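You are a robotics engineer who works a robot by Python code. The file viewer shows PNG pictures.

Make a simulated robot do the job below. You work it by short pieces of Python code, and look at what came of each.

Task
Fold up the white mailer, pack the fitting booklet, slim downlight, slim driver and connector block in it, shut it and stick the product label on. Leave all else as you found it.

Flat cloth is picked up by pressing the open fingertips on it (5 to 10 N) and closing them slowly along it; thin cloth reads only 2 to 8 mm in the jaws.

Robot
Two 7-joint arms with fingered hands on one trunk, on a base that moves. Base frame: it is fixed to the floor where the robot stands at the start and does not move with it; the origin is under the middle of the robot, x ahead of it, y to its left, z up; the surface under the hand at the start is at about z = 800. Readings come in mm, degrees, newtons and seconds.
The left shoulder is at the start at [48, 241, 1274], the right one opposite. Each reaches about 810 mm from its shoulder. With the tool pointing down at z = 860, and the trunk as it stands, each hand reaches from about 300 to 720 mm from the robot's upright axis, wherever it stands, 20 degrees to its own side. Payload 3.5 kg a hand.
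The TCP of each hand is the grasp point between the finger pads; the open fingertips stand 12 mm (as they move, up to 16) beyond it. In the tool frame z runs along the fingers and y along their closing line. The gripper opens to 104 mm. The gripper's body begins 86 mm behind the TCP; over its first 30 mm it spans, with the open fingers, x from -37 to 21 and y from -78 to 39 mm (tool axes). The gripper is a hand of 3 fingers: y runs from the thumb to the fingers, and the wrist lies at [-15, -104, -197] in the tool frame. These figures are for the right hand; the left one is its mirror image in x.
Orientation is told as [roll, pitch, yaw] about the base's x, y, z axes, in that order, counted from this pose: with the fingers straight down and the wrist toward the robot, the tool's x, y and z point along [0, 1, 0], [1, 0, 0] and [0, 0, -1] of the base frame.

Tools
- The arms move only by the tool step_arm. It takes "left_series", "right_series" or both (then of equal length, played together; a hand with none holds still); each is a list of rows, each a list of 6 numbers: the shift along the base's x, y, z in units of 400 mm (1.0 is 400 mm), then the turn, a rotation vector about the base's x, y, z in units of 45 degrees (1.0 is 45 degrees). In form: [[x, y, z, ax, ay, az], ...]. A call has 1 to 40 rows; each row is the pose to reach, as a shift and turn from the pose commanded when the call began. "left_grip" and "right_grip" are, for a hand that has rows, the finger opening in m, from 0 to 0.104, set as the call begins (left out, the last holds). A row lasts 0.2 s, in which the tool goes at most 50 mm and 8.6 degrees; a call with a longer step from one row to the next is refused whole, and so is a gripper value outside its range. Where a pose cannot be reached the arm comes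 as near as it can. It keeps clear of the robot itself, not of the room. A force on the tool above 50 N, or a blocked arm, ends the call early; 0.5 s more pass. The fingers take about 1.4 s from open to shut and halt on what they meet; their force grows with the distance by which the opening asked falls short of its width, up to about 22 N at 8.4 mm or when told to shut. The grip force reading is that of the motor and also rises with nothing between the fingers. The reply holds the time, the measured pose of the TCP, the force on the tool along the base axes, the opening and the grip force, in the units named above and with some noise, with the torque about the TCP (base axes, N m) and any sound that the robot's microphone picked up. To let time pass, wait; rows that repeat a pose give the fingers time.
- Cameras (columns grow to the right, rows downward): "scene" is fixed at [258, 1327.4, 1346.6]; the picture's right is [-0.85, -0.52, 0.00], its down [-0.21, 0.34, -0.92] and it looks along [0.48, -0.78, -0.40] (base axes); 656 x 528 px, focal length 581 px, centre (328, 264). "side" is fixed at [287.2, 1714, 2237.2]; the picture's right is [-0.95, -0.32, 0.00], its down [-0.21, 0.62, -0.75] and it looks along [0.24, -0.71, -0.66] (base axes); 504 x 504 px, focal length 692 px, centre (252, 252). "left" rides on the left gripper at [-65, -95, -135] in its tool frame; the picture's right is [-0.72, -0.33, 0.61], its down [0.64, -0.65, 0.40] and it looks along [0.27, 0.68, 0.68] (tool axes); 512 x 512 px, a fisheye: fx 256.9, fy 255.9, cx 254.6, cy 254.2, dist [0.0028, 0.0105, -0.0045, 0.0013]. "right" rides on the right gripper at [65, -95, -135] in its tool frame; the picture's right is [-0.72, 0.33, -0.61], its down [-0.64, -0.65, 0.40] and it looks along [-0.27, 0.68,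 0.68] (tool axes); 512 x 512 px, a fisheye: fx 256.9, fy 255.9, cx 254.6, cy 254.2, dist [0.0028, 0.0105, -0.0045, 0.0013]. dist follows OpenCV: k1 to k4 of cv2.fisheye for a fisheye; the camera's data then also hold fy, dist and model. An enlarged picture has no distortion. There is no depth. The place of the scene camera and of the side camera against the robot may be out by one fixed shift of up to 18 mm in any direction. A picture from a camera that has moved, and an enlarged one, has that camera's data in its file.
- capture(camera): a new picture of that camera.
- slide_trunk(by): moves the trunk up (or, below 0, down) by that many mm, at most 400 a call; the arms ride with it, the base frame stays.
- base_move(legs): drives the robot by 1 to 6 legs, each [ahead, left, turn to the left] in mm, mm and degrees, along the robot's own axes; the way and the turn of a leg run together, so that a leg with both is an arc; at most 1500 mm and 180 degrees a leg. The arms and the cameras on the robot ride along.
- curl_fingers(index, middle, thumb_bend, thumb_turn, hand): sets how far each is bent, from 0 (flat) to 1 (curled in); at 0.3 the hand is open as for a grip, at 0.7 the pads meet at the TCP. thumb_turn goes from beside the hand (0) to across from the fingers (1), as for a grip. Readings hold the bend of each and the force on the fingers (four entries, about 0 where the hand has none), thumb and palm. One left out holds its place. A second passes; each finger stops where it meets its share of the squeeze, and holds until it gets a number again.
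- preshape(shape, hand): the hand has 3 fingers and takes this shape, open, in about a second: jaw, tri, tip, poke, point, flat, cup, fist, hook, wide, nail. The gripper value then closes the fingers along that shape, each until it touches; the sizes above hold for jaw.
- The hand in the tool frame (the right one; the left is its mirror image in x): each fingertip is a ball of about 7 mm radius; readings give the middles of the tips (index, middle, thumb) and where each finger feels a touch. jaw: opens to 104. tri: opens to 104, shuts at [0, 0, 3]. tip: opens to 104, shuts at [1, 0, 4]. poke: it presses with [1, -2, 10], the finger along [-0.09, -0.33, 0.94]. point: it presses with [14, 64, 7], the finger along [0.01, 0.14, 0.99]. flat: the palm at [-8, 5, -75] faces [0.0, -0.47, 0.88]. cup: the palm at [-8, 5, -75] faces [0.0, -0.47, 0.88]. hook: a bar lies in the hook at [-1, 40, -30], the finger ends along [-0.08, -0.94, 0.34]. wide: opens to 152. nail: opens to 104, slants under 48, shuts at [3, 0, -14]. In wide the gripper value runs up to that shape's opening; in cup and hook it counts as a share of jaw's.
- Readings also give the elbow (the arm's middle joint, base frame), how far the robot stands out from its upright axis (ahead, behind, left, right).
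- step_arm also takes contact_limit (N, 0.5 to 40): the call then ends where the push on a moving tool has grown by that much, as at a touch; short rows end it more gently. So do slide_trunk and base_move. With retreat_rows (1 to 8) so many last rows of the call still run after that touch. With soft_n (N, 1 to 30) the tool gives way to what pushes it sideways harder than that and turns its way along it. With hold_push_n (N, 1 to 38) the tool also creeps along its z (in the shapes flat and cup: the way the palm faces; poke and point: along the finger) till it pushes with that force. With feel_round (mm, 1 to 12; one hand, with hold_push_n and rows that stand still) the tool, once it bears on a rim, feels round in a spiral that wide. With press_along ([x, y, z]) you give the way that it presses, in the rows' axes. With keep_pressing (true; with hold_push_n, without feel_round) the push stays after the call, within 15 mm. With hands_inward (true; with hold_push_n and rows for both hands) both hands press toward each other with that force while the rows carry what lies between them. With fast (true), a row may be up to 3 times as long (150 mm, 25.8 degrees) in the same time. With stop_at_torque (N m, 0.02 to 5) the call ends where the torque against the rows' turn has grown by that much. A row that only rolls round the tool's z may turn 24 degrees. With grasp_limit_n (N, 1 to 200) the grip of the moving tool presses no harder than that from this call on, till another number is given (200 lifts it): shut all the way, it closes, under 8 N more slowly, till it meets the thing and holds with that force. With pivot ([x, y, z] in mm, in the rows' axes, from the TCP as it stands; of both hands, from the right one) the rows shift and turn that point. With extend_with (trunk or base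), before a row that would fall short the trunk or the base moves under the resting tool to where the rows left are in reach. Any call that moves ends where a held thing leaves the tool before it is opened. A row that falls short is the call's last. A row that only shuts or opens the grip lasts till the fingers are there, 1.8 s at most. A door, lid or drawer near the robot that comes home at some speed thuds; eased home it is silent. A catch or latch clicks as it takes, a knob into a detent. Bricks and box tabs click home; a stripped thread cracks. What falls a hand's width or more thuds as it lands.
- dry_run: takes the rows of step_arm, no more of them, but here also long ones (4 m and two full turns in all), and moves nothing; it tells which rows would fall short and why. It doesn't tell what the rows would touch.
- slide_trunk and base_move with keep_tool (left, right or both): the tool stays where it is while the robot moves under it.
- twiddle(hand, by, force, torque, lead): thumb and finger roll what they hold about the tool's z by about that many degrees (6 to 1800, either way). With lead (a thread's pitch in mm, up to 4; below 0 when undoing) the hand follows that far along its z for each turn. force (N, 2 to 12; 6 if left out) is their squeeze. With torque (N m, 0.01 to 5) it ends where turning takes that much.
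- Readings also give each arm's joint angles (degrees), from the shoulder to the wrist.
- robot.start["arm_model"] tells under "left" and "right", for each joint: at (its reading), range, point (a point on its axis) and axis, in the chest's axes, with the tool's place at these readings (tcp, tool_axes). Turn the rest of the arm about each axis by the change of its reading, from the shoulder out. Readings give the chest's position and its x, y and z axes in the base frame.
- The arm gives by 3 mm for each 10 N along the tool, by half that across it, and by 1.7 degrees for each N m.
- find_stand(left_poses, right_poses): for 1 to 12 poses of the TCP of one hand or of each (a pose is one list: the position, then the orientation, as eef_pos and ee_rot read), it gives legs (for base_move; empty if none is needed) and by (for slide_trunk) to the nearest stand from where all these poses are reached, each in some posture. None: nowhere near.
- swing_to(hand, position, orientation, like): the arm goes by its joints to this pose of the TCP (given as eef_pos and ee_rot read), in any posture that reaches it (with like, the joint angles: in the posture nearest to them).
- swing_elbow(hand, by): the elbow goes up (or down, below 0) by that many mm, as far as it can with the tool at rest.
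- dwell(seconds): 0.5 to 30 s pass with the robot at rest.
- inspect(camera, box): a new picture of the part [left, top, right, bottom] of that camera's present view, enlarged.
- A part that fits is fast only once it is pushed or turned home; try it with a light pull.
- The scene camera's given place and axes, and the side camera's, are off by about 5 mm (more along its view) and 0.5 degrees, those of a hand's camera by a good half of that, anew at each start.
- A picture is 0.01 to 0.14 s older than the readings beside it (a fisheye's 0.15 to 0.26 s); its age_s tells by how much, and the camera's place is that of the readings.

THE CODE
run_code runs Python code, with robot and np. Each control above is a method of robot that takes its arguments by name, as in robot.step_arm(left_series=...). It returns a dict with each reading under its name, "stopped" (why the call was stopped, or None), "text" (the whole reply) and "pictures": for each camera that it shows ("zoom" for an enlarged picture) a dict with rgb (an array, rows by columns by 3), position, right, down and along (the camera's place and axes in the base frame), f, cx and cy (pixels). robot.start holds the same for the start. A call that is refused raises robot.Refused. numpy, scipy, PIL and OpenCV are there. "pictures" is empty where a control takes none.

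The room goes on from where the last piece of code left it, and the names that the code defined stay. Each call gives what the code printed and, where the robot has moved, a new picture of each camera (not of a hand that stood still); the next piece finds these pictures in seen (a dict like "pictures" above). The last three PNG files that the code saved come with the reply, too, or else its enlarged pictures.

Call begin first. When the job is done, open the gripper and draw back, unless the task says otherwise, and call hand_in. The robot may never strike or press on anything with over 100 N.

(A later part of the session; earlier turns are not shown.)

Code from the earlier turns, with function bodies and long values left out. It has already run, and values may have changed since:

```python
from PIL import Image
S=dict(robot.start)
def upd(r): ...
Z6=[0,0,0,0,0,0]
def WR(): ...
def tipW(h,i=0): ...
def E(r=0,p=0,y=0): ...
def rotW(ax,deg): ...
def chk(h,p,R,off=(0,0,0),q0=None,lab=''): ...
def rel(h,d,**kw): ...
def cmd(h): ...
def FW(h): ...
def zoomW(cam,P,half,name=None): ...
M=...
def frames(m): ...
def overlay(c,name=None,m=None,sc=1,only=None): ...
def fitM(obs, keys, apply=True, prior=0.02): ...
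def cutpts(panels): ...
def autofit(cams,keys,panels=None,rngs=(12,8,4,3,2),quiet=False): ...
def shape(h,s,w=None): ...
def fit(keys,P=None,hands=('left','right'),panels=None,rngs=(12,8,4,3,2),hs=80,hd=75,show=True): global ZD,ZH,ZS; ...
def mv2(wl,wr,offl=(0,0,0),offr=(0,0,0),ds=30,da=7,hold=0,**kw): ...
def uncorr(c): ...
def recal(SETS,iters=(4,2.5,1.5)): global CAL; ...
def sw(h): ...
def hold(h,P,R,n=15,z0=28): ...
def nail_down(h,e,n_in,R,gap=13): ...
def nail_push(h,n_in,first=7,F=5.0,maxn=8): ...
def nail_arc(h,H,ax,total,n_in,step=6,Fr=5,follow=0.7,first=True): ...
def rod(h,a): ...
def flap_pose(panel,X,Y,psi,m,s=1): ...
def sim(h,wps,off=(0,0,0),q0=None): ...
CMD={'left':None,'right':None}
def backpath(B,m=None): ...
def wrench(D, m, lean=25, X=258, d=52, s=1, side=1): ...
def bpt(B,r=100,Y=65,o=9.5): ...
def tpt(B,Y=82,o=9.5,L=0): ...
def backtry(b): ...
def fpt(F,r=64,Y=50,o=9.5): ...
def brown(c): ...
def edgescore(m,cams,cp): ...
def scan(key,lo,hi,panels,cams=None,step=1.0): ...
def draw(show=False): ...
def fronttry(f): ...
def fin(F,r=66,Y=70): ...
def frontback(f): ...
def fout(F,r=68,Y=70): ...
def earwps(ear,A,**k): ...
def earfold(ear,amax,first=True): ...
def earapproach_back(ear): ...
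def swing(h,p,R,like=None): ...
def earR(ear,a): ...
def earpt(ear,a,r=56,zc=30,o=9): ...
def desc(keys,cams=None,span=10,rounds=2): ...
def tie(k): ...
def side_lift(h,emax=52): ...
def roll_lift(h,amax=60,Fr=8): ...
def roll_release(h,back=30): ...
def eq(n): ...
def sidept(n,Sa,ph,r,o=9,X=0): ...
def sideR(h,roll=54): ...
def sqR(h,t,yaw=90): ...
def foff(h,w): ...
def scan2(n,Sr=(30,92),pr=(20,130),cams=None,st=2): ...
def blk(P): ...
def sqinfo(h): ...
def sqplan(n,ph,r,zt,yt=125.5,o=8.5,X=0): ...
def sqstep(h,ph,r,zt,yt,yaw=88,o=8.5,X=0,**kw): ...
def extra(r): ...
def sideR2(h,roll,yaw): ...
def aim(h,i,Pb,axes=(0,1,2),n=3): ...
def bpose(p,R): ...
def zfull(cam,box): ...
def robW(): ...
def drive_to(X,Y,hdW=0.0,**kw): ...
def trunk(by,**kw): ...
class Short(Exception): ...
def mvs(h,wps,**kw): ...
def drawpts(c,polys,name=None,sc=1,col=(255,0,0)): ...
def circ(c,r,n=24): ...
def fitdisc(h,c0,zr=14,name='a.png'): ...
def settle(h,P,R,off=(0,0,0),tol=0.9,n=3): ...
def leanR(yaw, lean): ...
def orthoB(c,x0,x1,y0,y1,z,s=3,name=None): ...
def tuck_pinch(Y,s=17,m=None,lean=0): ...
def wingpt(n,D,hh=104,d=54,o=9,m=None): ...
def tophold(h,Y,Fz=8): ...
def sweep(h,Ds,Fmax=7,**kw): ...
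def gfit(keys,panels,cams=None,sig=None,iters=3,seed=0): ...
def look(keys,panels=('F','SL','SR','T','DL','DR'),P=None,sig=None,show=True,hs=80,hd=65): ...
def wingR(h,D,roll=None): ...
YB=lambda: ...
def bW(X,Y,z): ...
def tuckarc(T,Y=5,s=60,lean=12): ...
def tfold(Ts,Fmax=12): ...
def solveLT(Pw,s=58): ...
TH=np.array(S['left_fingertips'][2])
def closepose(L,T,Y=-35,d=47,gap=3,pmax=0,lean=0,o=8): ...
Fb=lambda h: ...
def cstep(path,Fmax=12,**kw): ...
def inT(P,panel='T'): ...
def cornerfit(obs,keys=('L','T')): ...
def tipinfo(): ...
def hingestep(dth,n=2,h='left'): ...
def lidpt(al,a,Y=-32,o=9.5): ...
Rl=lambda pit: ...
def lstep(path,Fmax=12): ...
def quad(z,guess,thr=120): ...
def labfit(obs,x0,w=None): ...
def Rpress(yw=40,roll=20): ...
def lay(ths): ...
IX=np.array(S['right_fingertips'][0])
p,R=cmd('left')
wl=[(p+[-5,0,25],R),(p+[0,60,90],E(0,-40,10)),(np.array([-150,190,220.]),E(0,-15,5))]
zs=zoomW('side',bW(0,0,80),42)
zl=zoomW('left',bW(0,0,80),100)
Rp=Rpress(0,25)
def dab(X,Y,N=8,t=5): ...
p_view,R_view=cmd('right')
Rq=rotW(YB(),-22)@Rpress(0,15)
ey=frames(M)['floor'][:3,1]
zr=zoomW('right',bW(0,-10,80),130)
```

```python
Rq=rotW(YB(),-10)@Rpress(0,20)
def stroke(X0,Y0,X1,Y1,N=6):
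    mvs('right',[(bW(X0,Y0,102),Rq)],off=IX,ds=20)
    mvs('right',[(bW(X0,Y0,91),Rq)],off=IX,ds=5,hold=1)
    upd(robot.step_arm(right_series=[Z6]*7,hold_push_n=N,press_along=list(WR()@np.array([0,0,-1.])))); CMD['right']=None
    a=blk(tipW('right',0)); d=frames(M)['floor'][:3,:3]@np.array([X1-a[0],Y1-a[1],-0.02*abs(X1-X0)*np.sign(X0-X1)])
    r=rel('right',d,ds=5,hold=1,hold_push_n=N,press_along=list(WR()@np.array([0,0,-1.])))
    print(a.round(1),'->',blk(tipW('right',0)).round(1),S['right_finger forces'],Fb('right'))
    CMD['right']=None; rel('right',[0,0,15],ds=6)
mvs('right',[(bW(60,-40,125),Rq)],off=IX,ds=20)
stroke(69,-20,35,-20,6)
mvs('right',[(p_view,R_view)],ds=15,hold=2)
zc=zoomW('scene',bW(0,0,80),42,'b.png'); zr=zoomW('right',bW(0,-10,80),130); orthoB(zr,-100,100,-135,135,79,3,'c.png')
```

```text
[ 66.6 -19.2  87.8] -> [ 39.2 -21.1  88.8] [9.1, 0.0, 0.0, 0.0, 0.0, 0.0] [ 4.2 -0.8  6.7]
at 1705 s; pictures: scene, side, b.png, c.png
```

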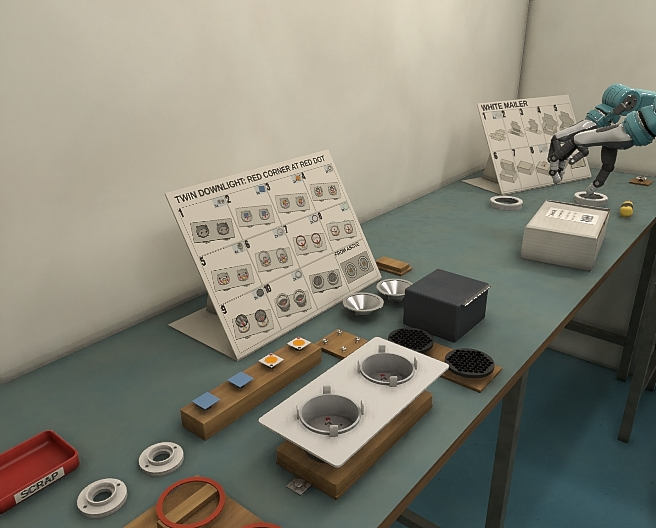

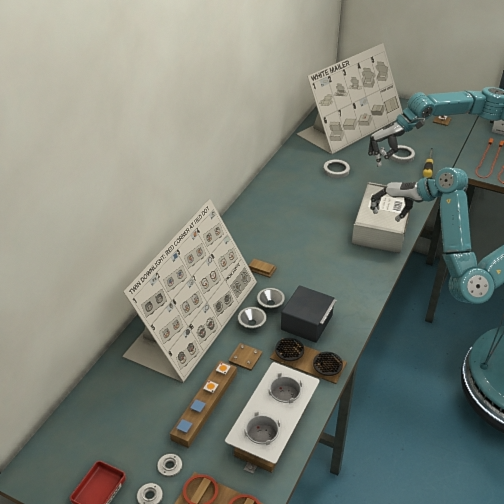

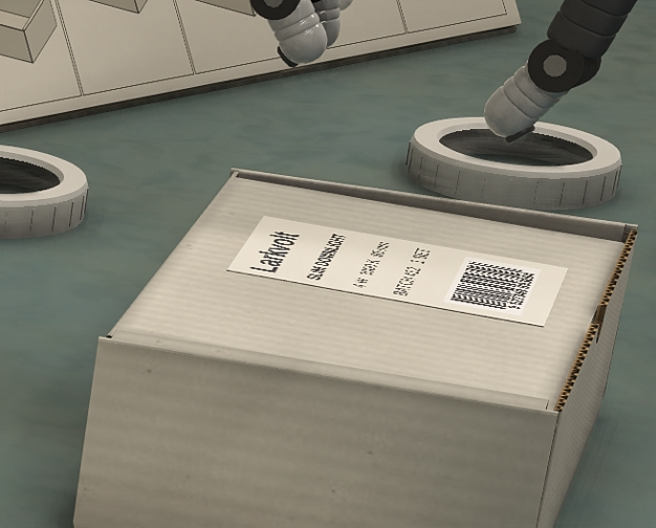

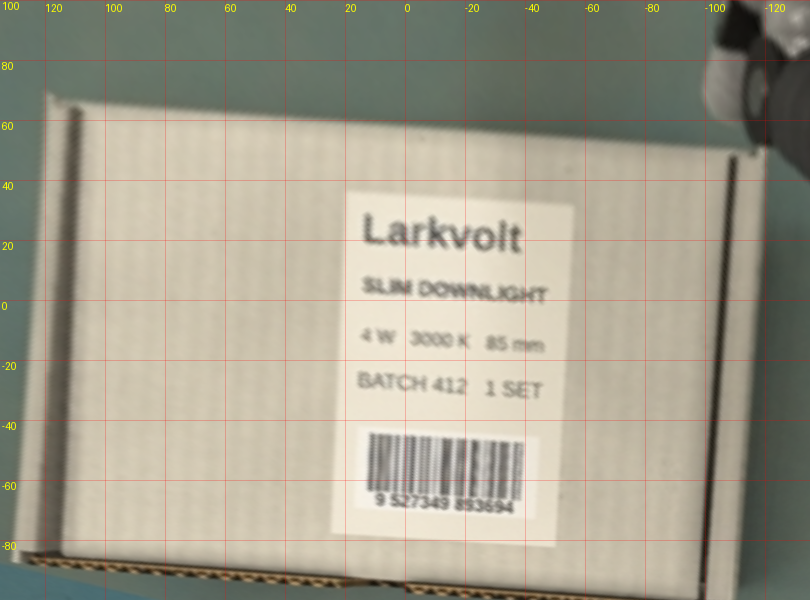

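```python
M.update(x=-92,y=-25,yaw=9.2)
look(['x','y','yaw'],panels=('F','SL','SR'),P=bW(0,0,60),sig=0.8,hs=55,hd=50,show=False)
zr=zoomW('right',bW(0,-10,80),140); orthoB(zr,-100,100,-135,135,79,3,'a.png')
Rq=rotW(YB(),-10)@Rpress(0,20)
mvs('right',[(bW(40,-30,125),Rq)],off=IX,ds=20)
stroke(44,-20,-52,-20,6)
mvs('right',[(p_view+[-15,0,0],R_view)],ds=15,hold=2)
zc=zoomW('scene',bW(0,0,80),42,'b.png'); zr=zoomW('right',bW(0,-10,80),140); orthoB(zr,-100,100,-135,135,79,3,'c.png')
```

```text
{'x': -94.0, 'y': -19.9, 'yaw': 9.0} score 42.3
[ 43.1 -19.4  89.1] -> [-47.7 -20.9  84.6] [7.1, 0.0, 0.0, 0.0, 0.1, 0.0] [2.3 1.5 6.8]
at 1718 s; pictures: scene, right, side, a.png, b.png, c.png
```

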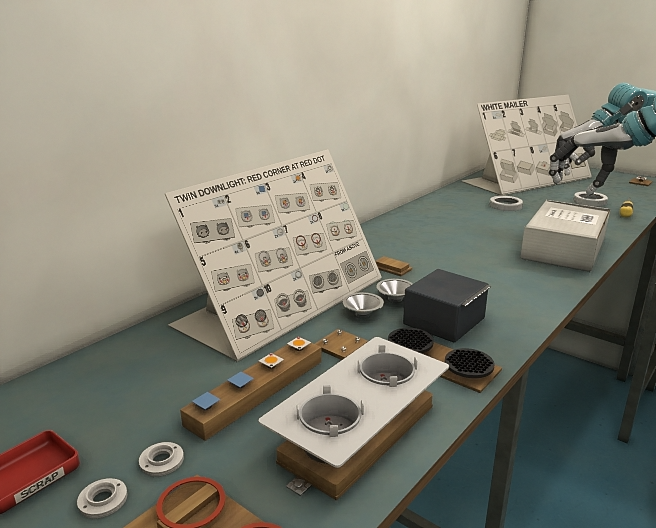

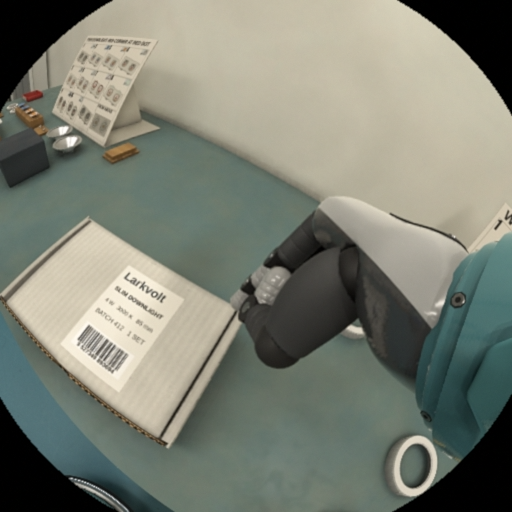

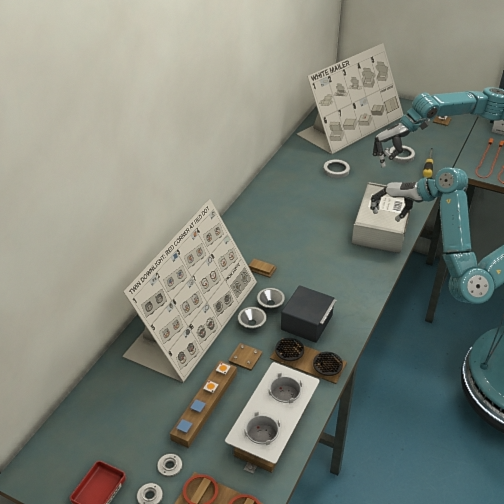

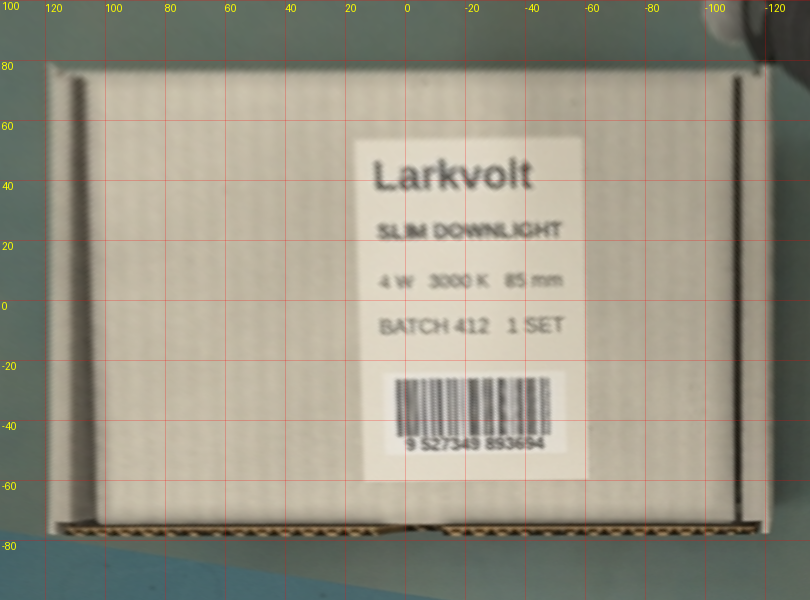

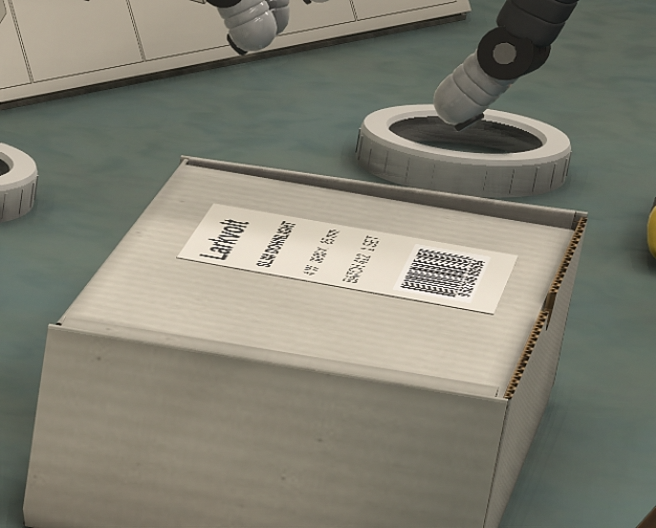

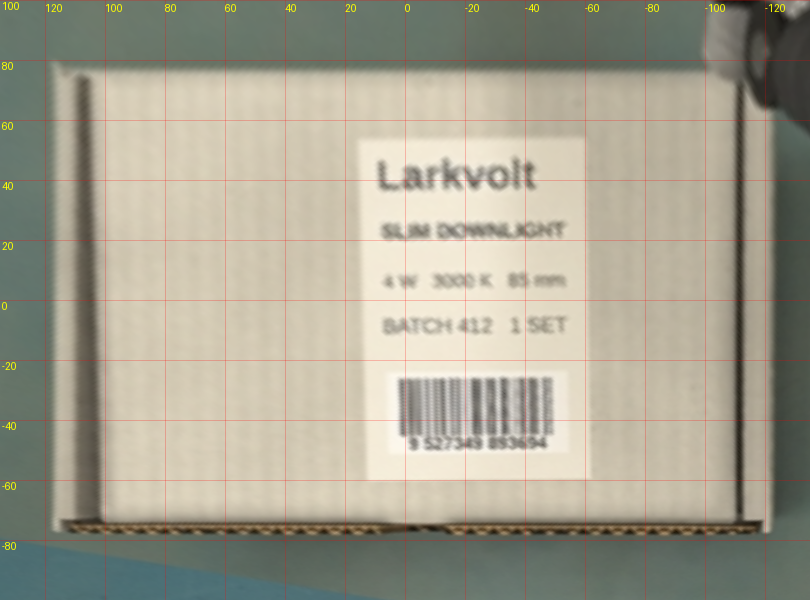

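```python
mvs('right',[(bW(40,-10,125),Rq)],off=IX,ds=20)
for Y in (-7,-37,8,-52):
    stroke(47,Y,-56,Y,6)
mvs('right',[(p_view+[-15,0,0],R_view)],ds=15,hold=2)
zc=zoomW('scene',bW(0,0,80),42,'b.png'); zr=zoomW('right',bW(0,-10,80),140); orthoB(zr,-100,100,-135,135,79,3,'c.png')
```

```text
[47.6 -7.1 87.6] -> [-56.2  -6.6  83.4] [6.9, 0.0, 0.0, 0.0, 0.0, 0.0] [-0.  -1.7  6.8]
[ 48.6 -38.4  86.6] -> [-56.5 -38.   85.1] [5.7, 0.0, 0.0, 0.0, 0.0, 0.0] [1.7 0.5 5.8]
[47.7  7.3 87.6] -> [-64.9   9.6  85.9] [4.1, 0.0, 0.0, 0.0, 0.1, 0.1] [ 1.1 -0.4  4.2]
[ 47.8 -50.1  88.6] -> [-50.8 -52.2  85.6] [6.2, 0.0, 0.1, 0.0, 0.1, 0.1] [ 2.  -0.2  6.3]
at 1763 s; pictures: scene, side, b.png, c.png
```

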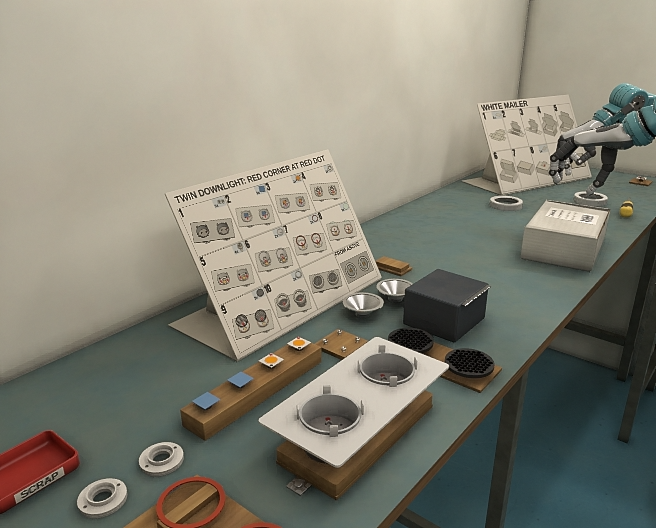

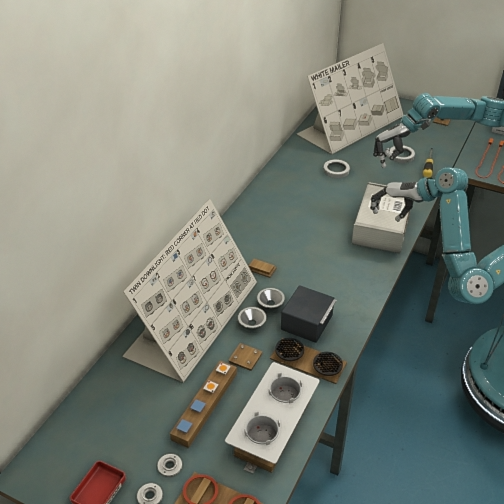

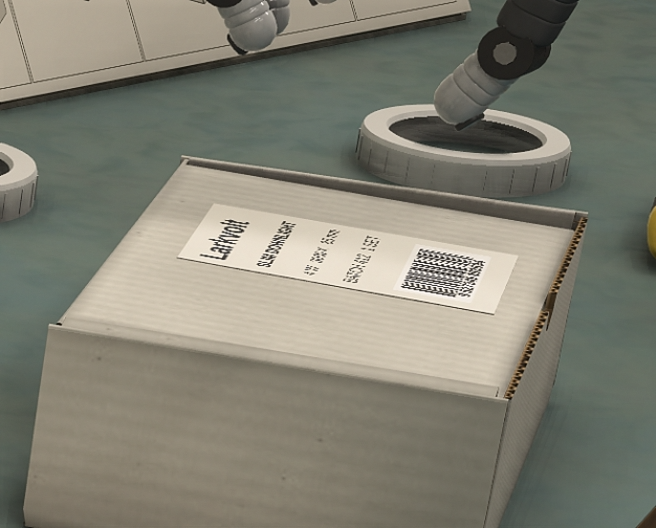

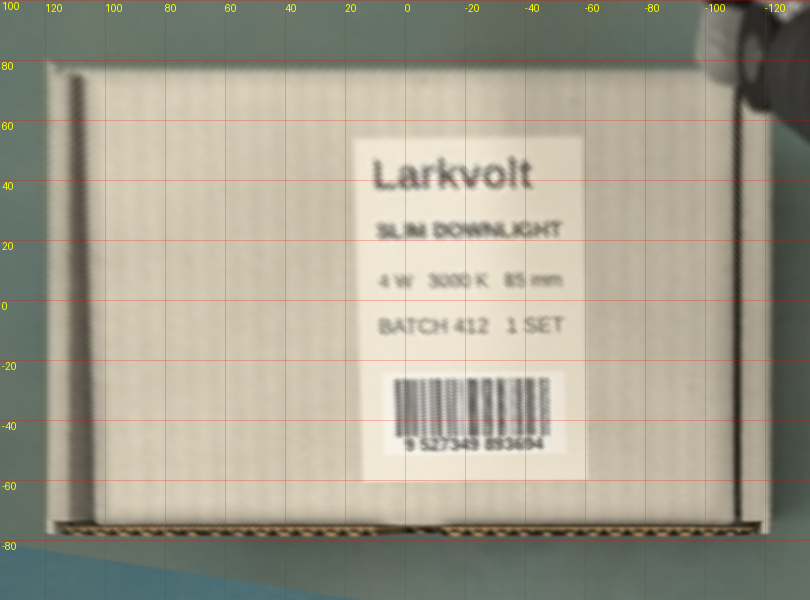

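```python
mvs('right',[(np.array([-110,-290,240.]),E(20,0,0))],ds=25)
shape('right','jaw',80); CMD['right']=None
Rt=Rl(-26)
wl=[(bW(-105,70,170),Rt),(bW(-104,20,110),Rt),(bW(-100,20,60),Rt),(bW(-84,20,60),Rt),(bW(-34,20,60),Rt)]
sim('left',wl,TH)
CMD['left']=None
mvs('left',wl[:3],off=TH,ds=15,w=70,hold=1); print(blk(tipW('left',2)).round(1),blk(tipW('left',0)).round(1),S['left_finger forces'])
for k in range(6):
    rel('left',frames(M)['floor'][:3,0]*11,ds=4); print(blk(tipW('left',2)).round(1),S['left_finger forces'])
    if max(S['left_finger forces'])>4: break
rel('left',[-20,0,0],ds=8); rel('left',[0,0,100],ds=20)
```

```text
[-209.   33.  170.] [  0. -26.   9.] err 0.0 0.0 q [  73.   38.  -49.  140.   18. -114.   66.] elb [-365.  265.  178.] wr [-353.   26.  323.]
[-200.  -16.  110.] [  0. -26.   9.] err 0.0 0.0 q [  69.   31.  -61.  135.    4. -111.   70.] elb [-360.  230.  146.] wr [-344.  -24.  263.]
[-196.  -16.   60.] [  0. -26.   9.] err 0.0 0.0 q [  63.   33.  -66.  132.   -2. -104.   74.] elb [-380.  240.  126.] wr [-340.  -23.  213.]
[-180.  -13.   60.] [  0. -26.   9.] err 0.0 0.0 q [  64.   33.  -65.  129.   -1. -101.   73.] elb [-378.  241.  130.] wr [-324.  -21.  213.]
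[-131.   -5.   60.] [  0. -26.   9.] err 0.0 0.0 q [ 67.  33. -63. 119.   2. -93.  71.] elb [-371.  240.  139.] wr [-275.  -13.  213.]
[-100.    19.3   60.5] [-22.4  13.6  96.7] [0.0, 0.0, 0.0, 0.1, 0.0, 0.0]
[-89.   20.   60.3] [0.0, 0.0, 0.0, 0.0, 0.0, 0.0]
[-80.7  21.2  57.9] [0.0, 0.0, 0.0, 0.0, 0.9, 0.1]
[-67.7  22.4  59.3] [0.0, 0.0, 0.1, 0.1, 0.7, 0.0]
[-57.5  22.2  60.1] [0.0, 0.0, 0.0, 0.0, 0.7, 0.1]
[-46.4  20.6  60.2] [0.0, 0.0, 0.0, 0.1, 1.0, 0.1]
[-33.1  20.8  60.5] [0.0, 0.1, 0.0, 0.0, 0.9, 0.0]
at 1781 s; pictures: scene, right, left, side
```

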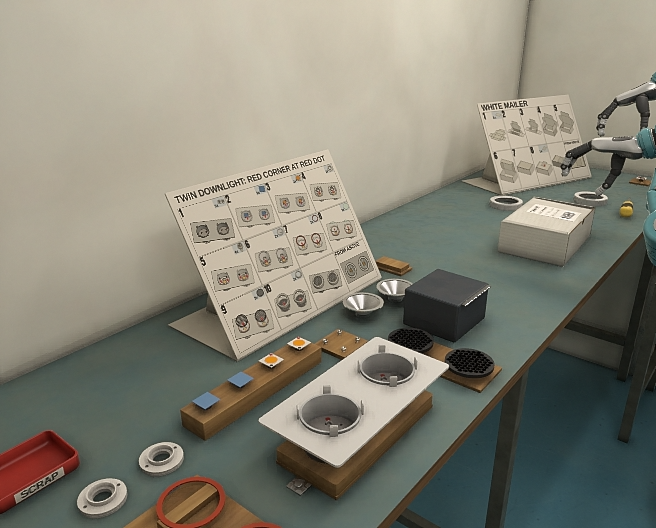

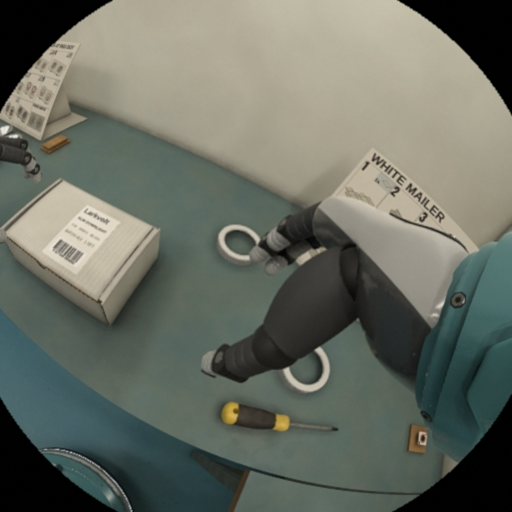

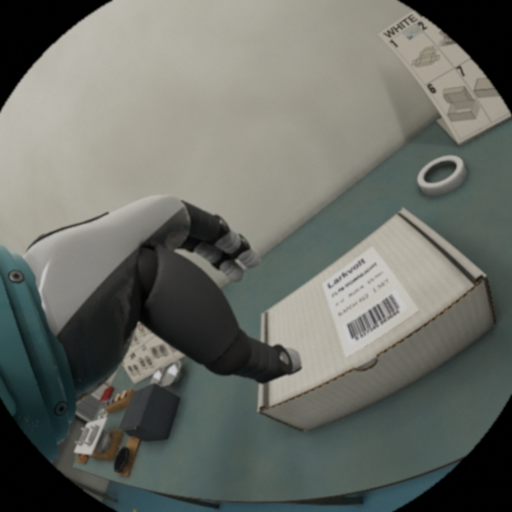

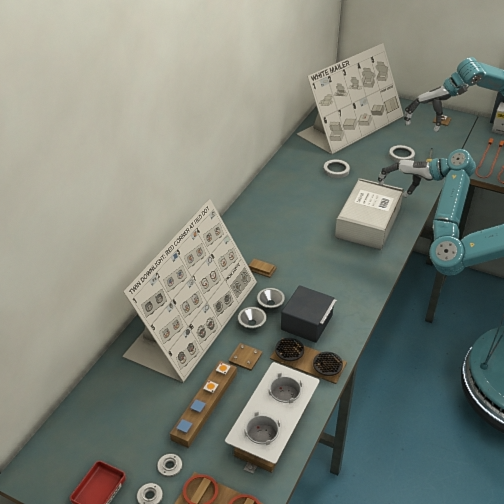

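```python
wl=[(np.array([-175,170,260.]),E(0,-10,0))]; wr=[(np.array([-175,-330,270.]),E(15,0,0))]
sim('left',wl); sim('right',wr)
mvs('left',wl,w=100,grasp_limit_n=200); mvs('right',wr,w=100); sw('left'); sw('right')
upd(robot.dwell(seconds=25))
zc=zoomW('scene',np.array([-45,-15,55.]),48,'a.png')
st=robot.start['pictures']
now={c:robot.capture(camera=c)['pictures'][c]['rgb'] for c in ('scene','side')}
Image.fromarray(np.hstack([st['scene']['rgb'],now['scene']])).save('b.png')
Image.fromarray(np.hstack([st['side']['rgb'],now['side']])).resize((1400,700),Image.BICUBIC).save('c.png')
```

```text
[-175.  170.  260.] [  0. -10.   0.] err 0.0 0.0 q [  72.   47.  -12.  123.   54. -114.   35.] elb [-398.  315.  204.] wr [-312.  185.  436.]
[-175. -330.  270.] [15.  0.  0.] err 0.0 0.0 q [108.  53. -60. 116.  80. -90.  66.] elb [-393. -610.  317.] wr [-279. -396.  457.]
left [-174.6, 166.4, 261.7] rpy [0.0, -10.2, 0.1] F [0.2, -0.3, -0.2] w 96.8 tips [[-120.4, 160.3, 267.2], [-118.1, 177.4, 268.5], [-232.2, 166.8, 249.4]] ff [0.0, 0.1, 0.0, 0.0] q [81, 60, -28, 123, 64, -101, 43] elb [-434.0, 353.0, 251.0]
right [-174.5, -327.3, 269.1] rpy [15.3, 0.1, -0.1] F [-0.3, -0.3, 1.1] w 95.6 tips [[-118.0, -320.4, 267.5], [-117.5, -336.5, 262.1], [-232.5, -326.7, 267.1]] ff [0.1, 0.0, 0.1, 0.0] q [107, 53, -59, 117, 79, -90, 67] elb [-390.0, -611.0, 315.0]
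at 1809 s; pictures: scene, right, left, side, a.png, b.png, c.png
```

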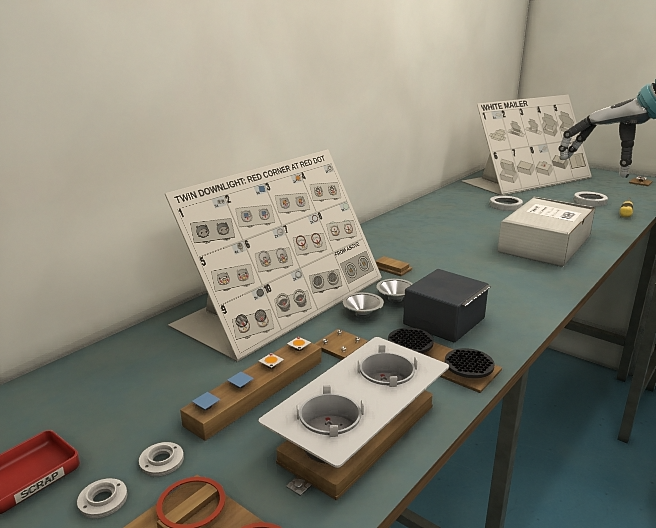

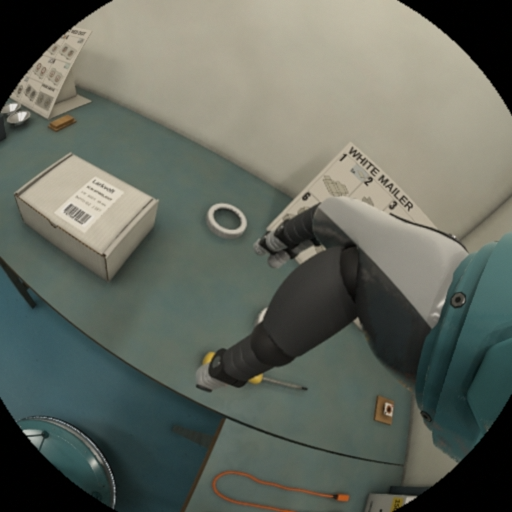

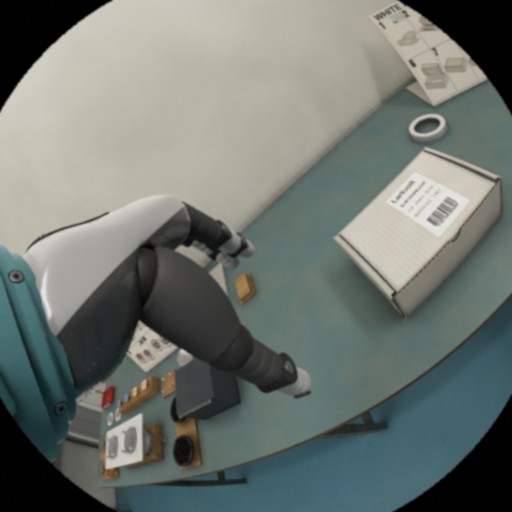

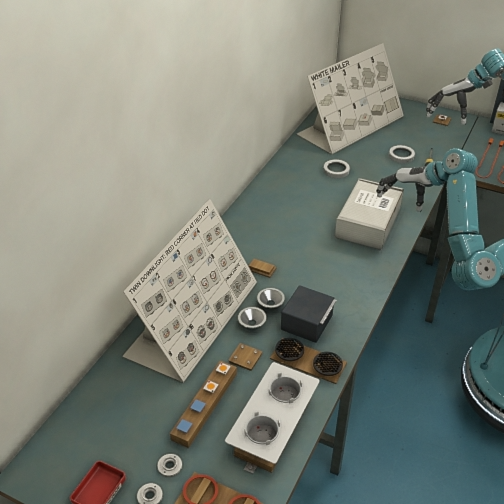

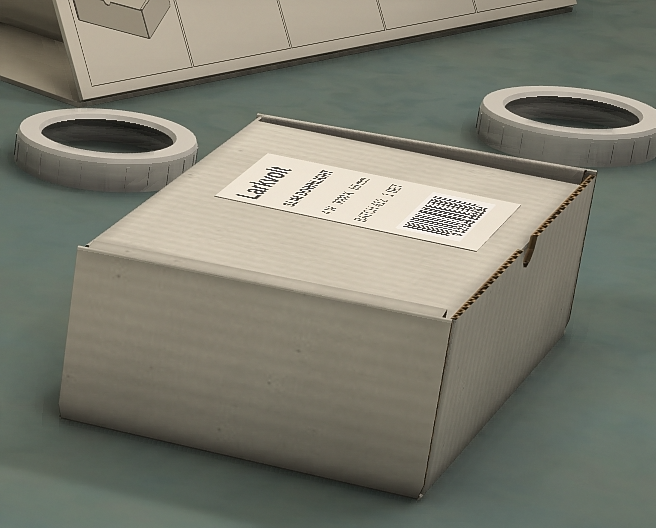

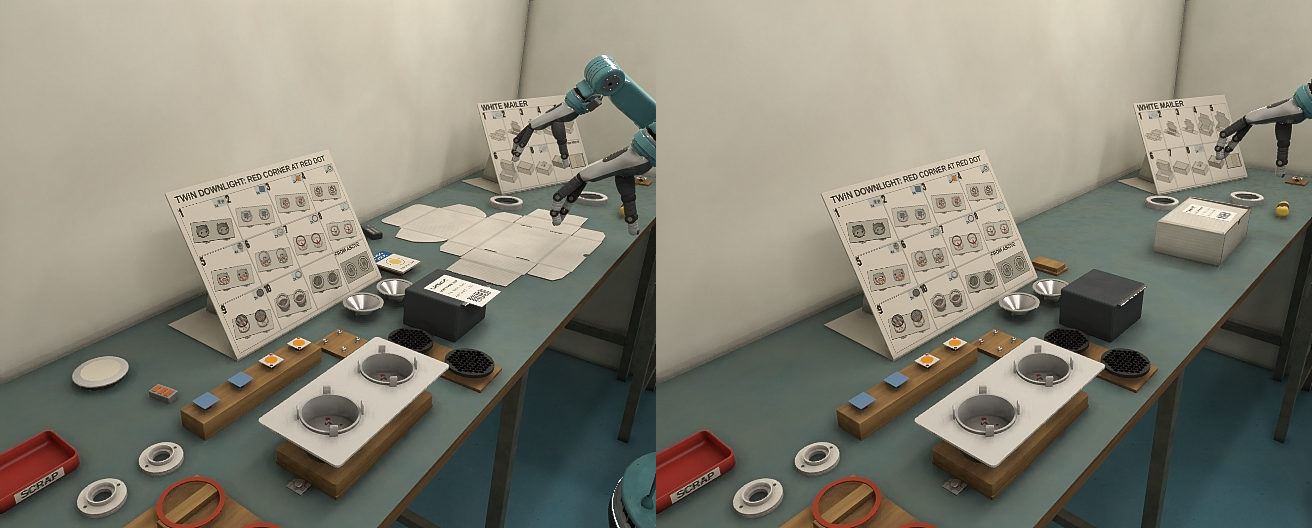

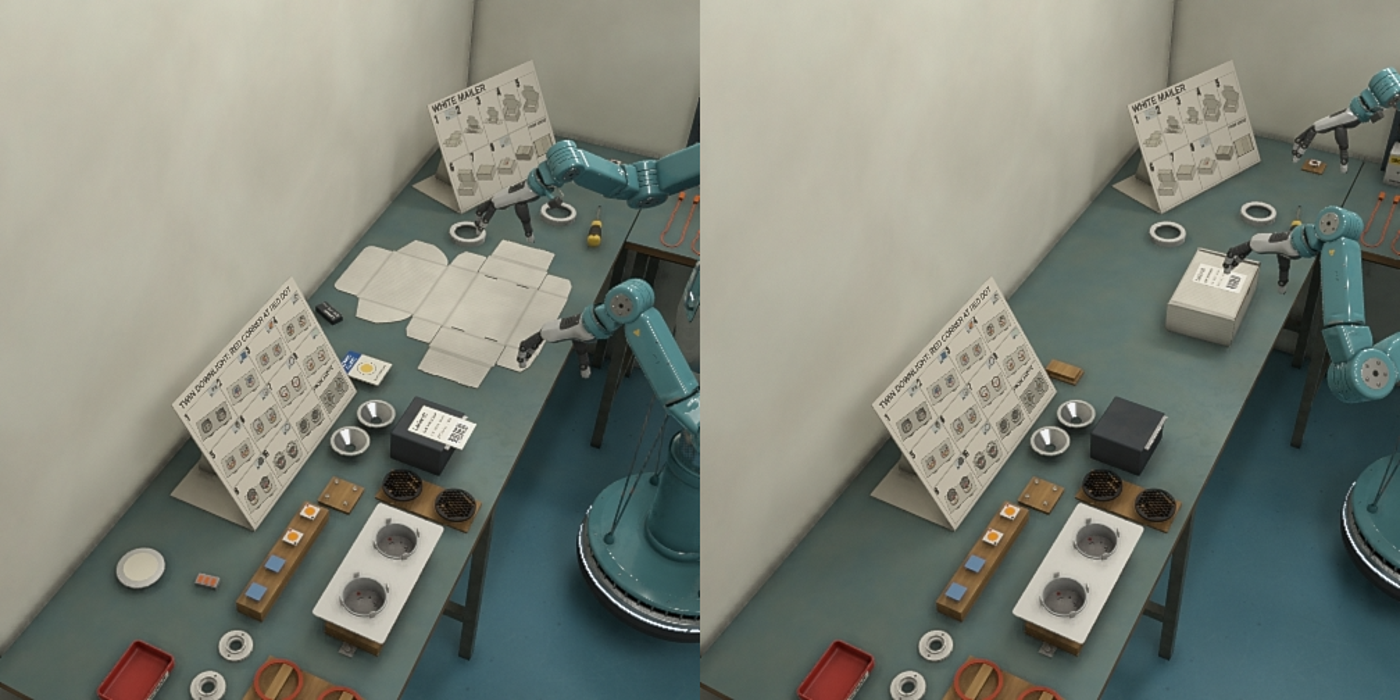

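Request:
hand_in()

```text
Handed in.
```

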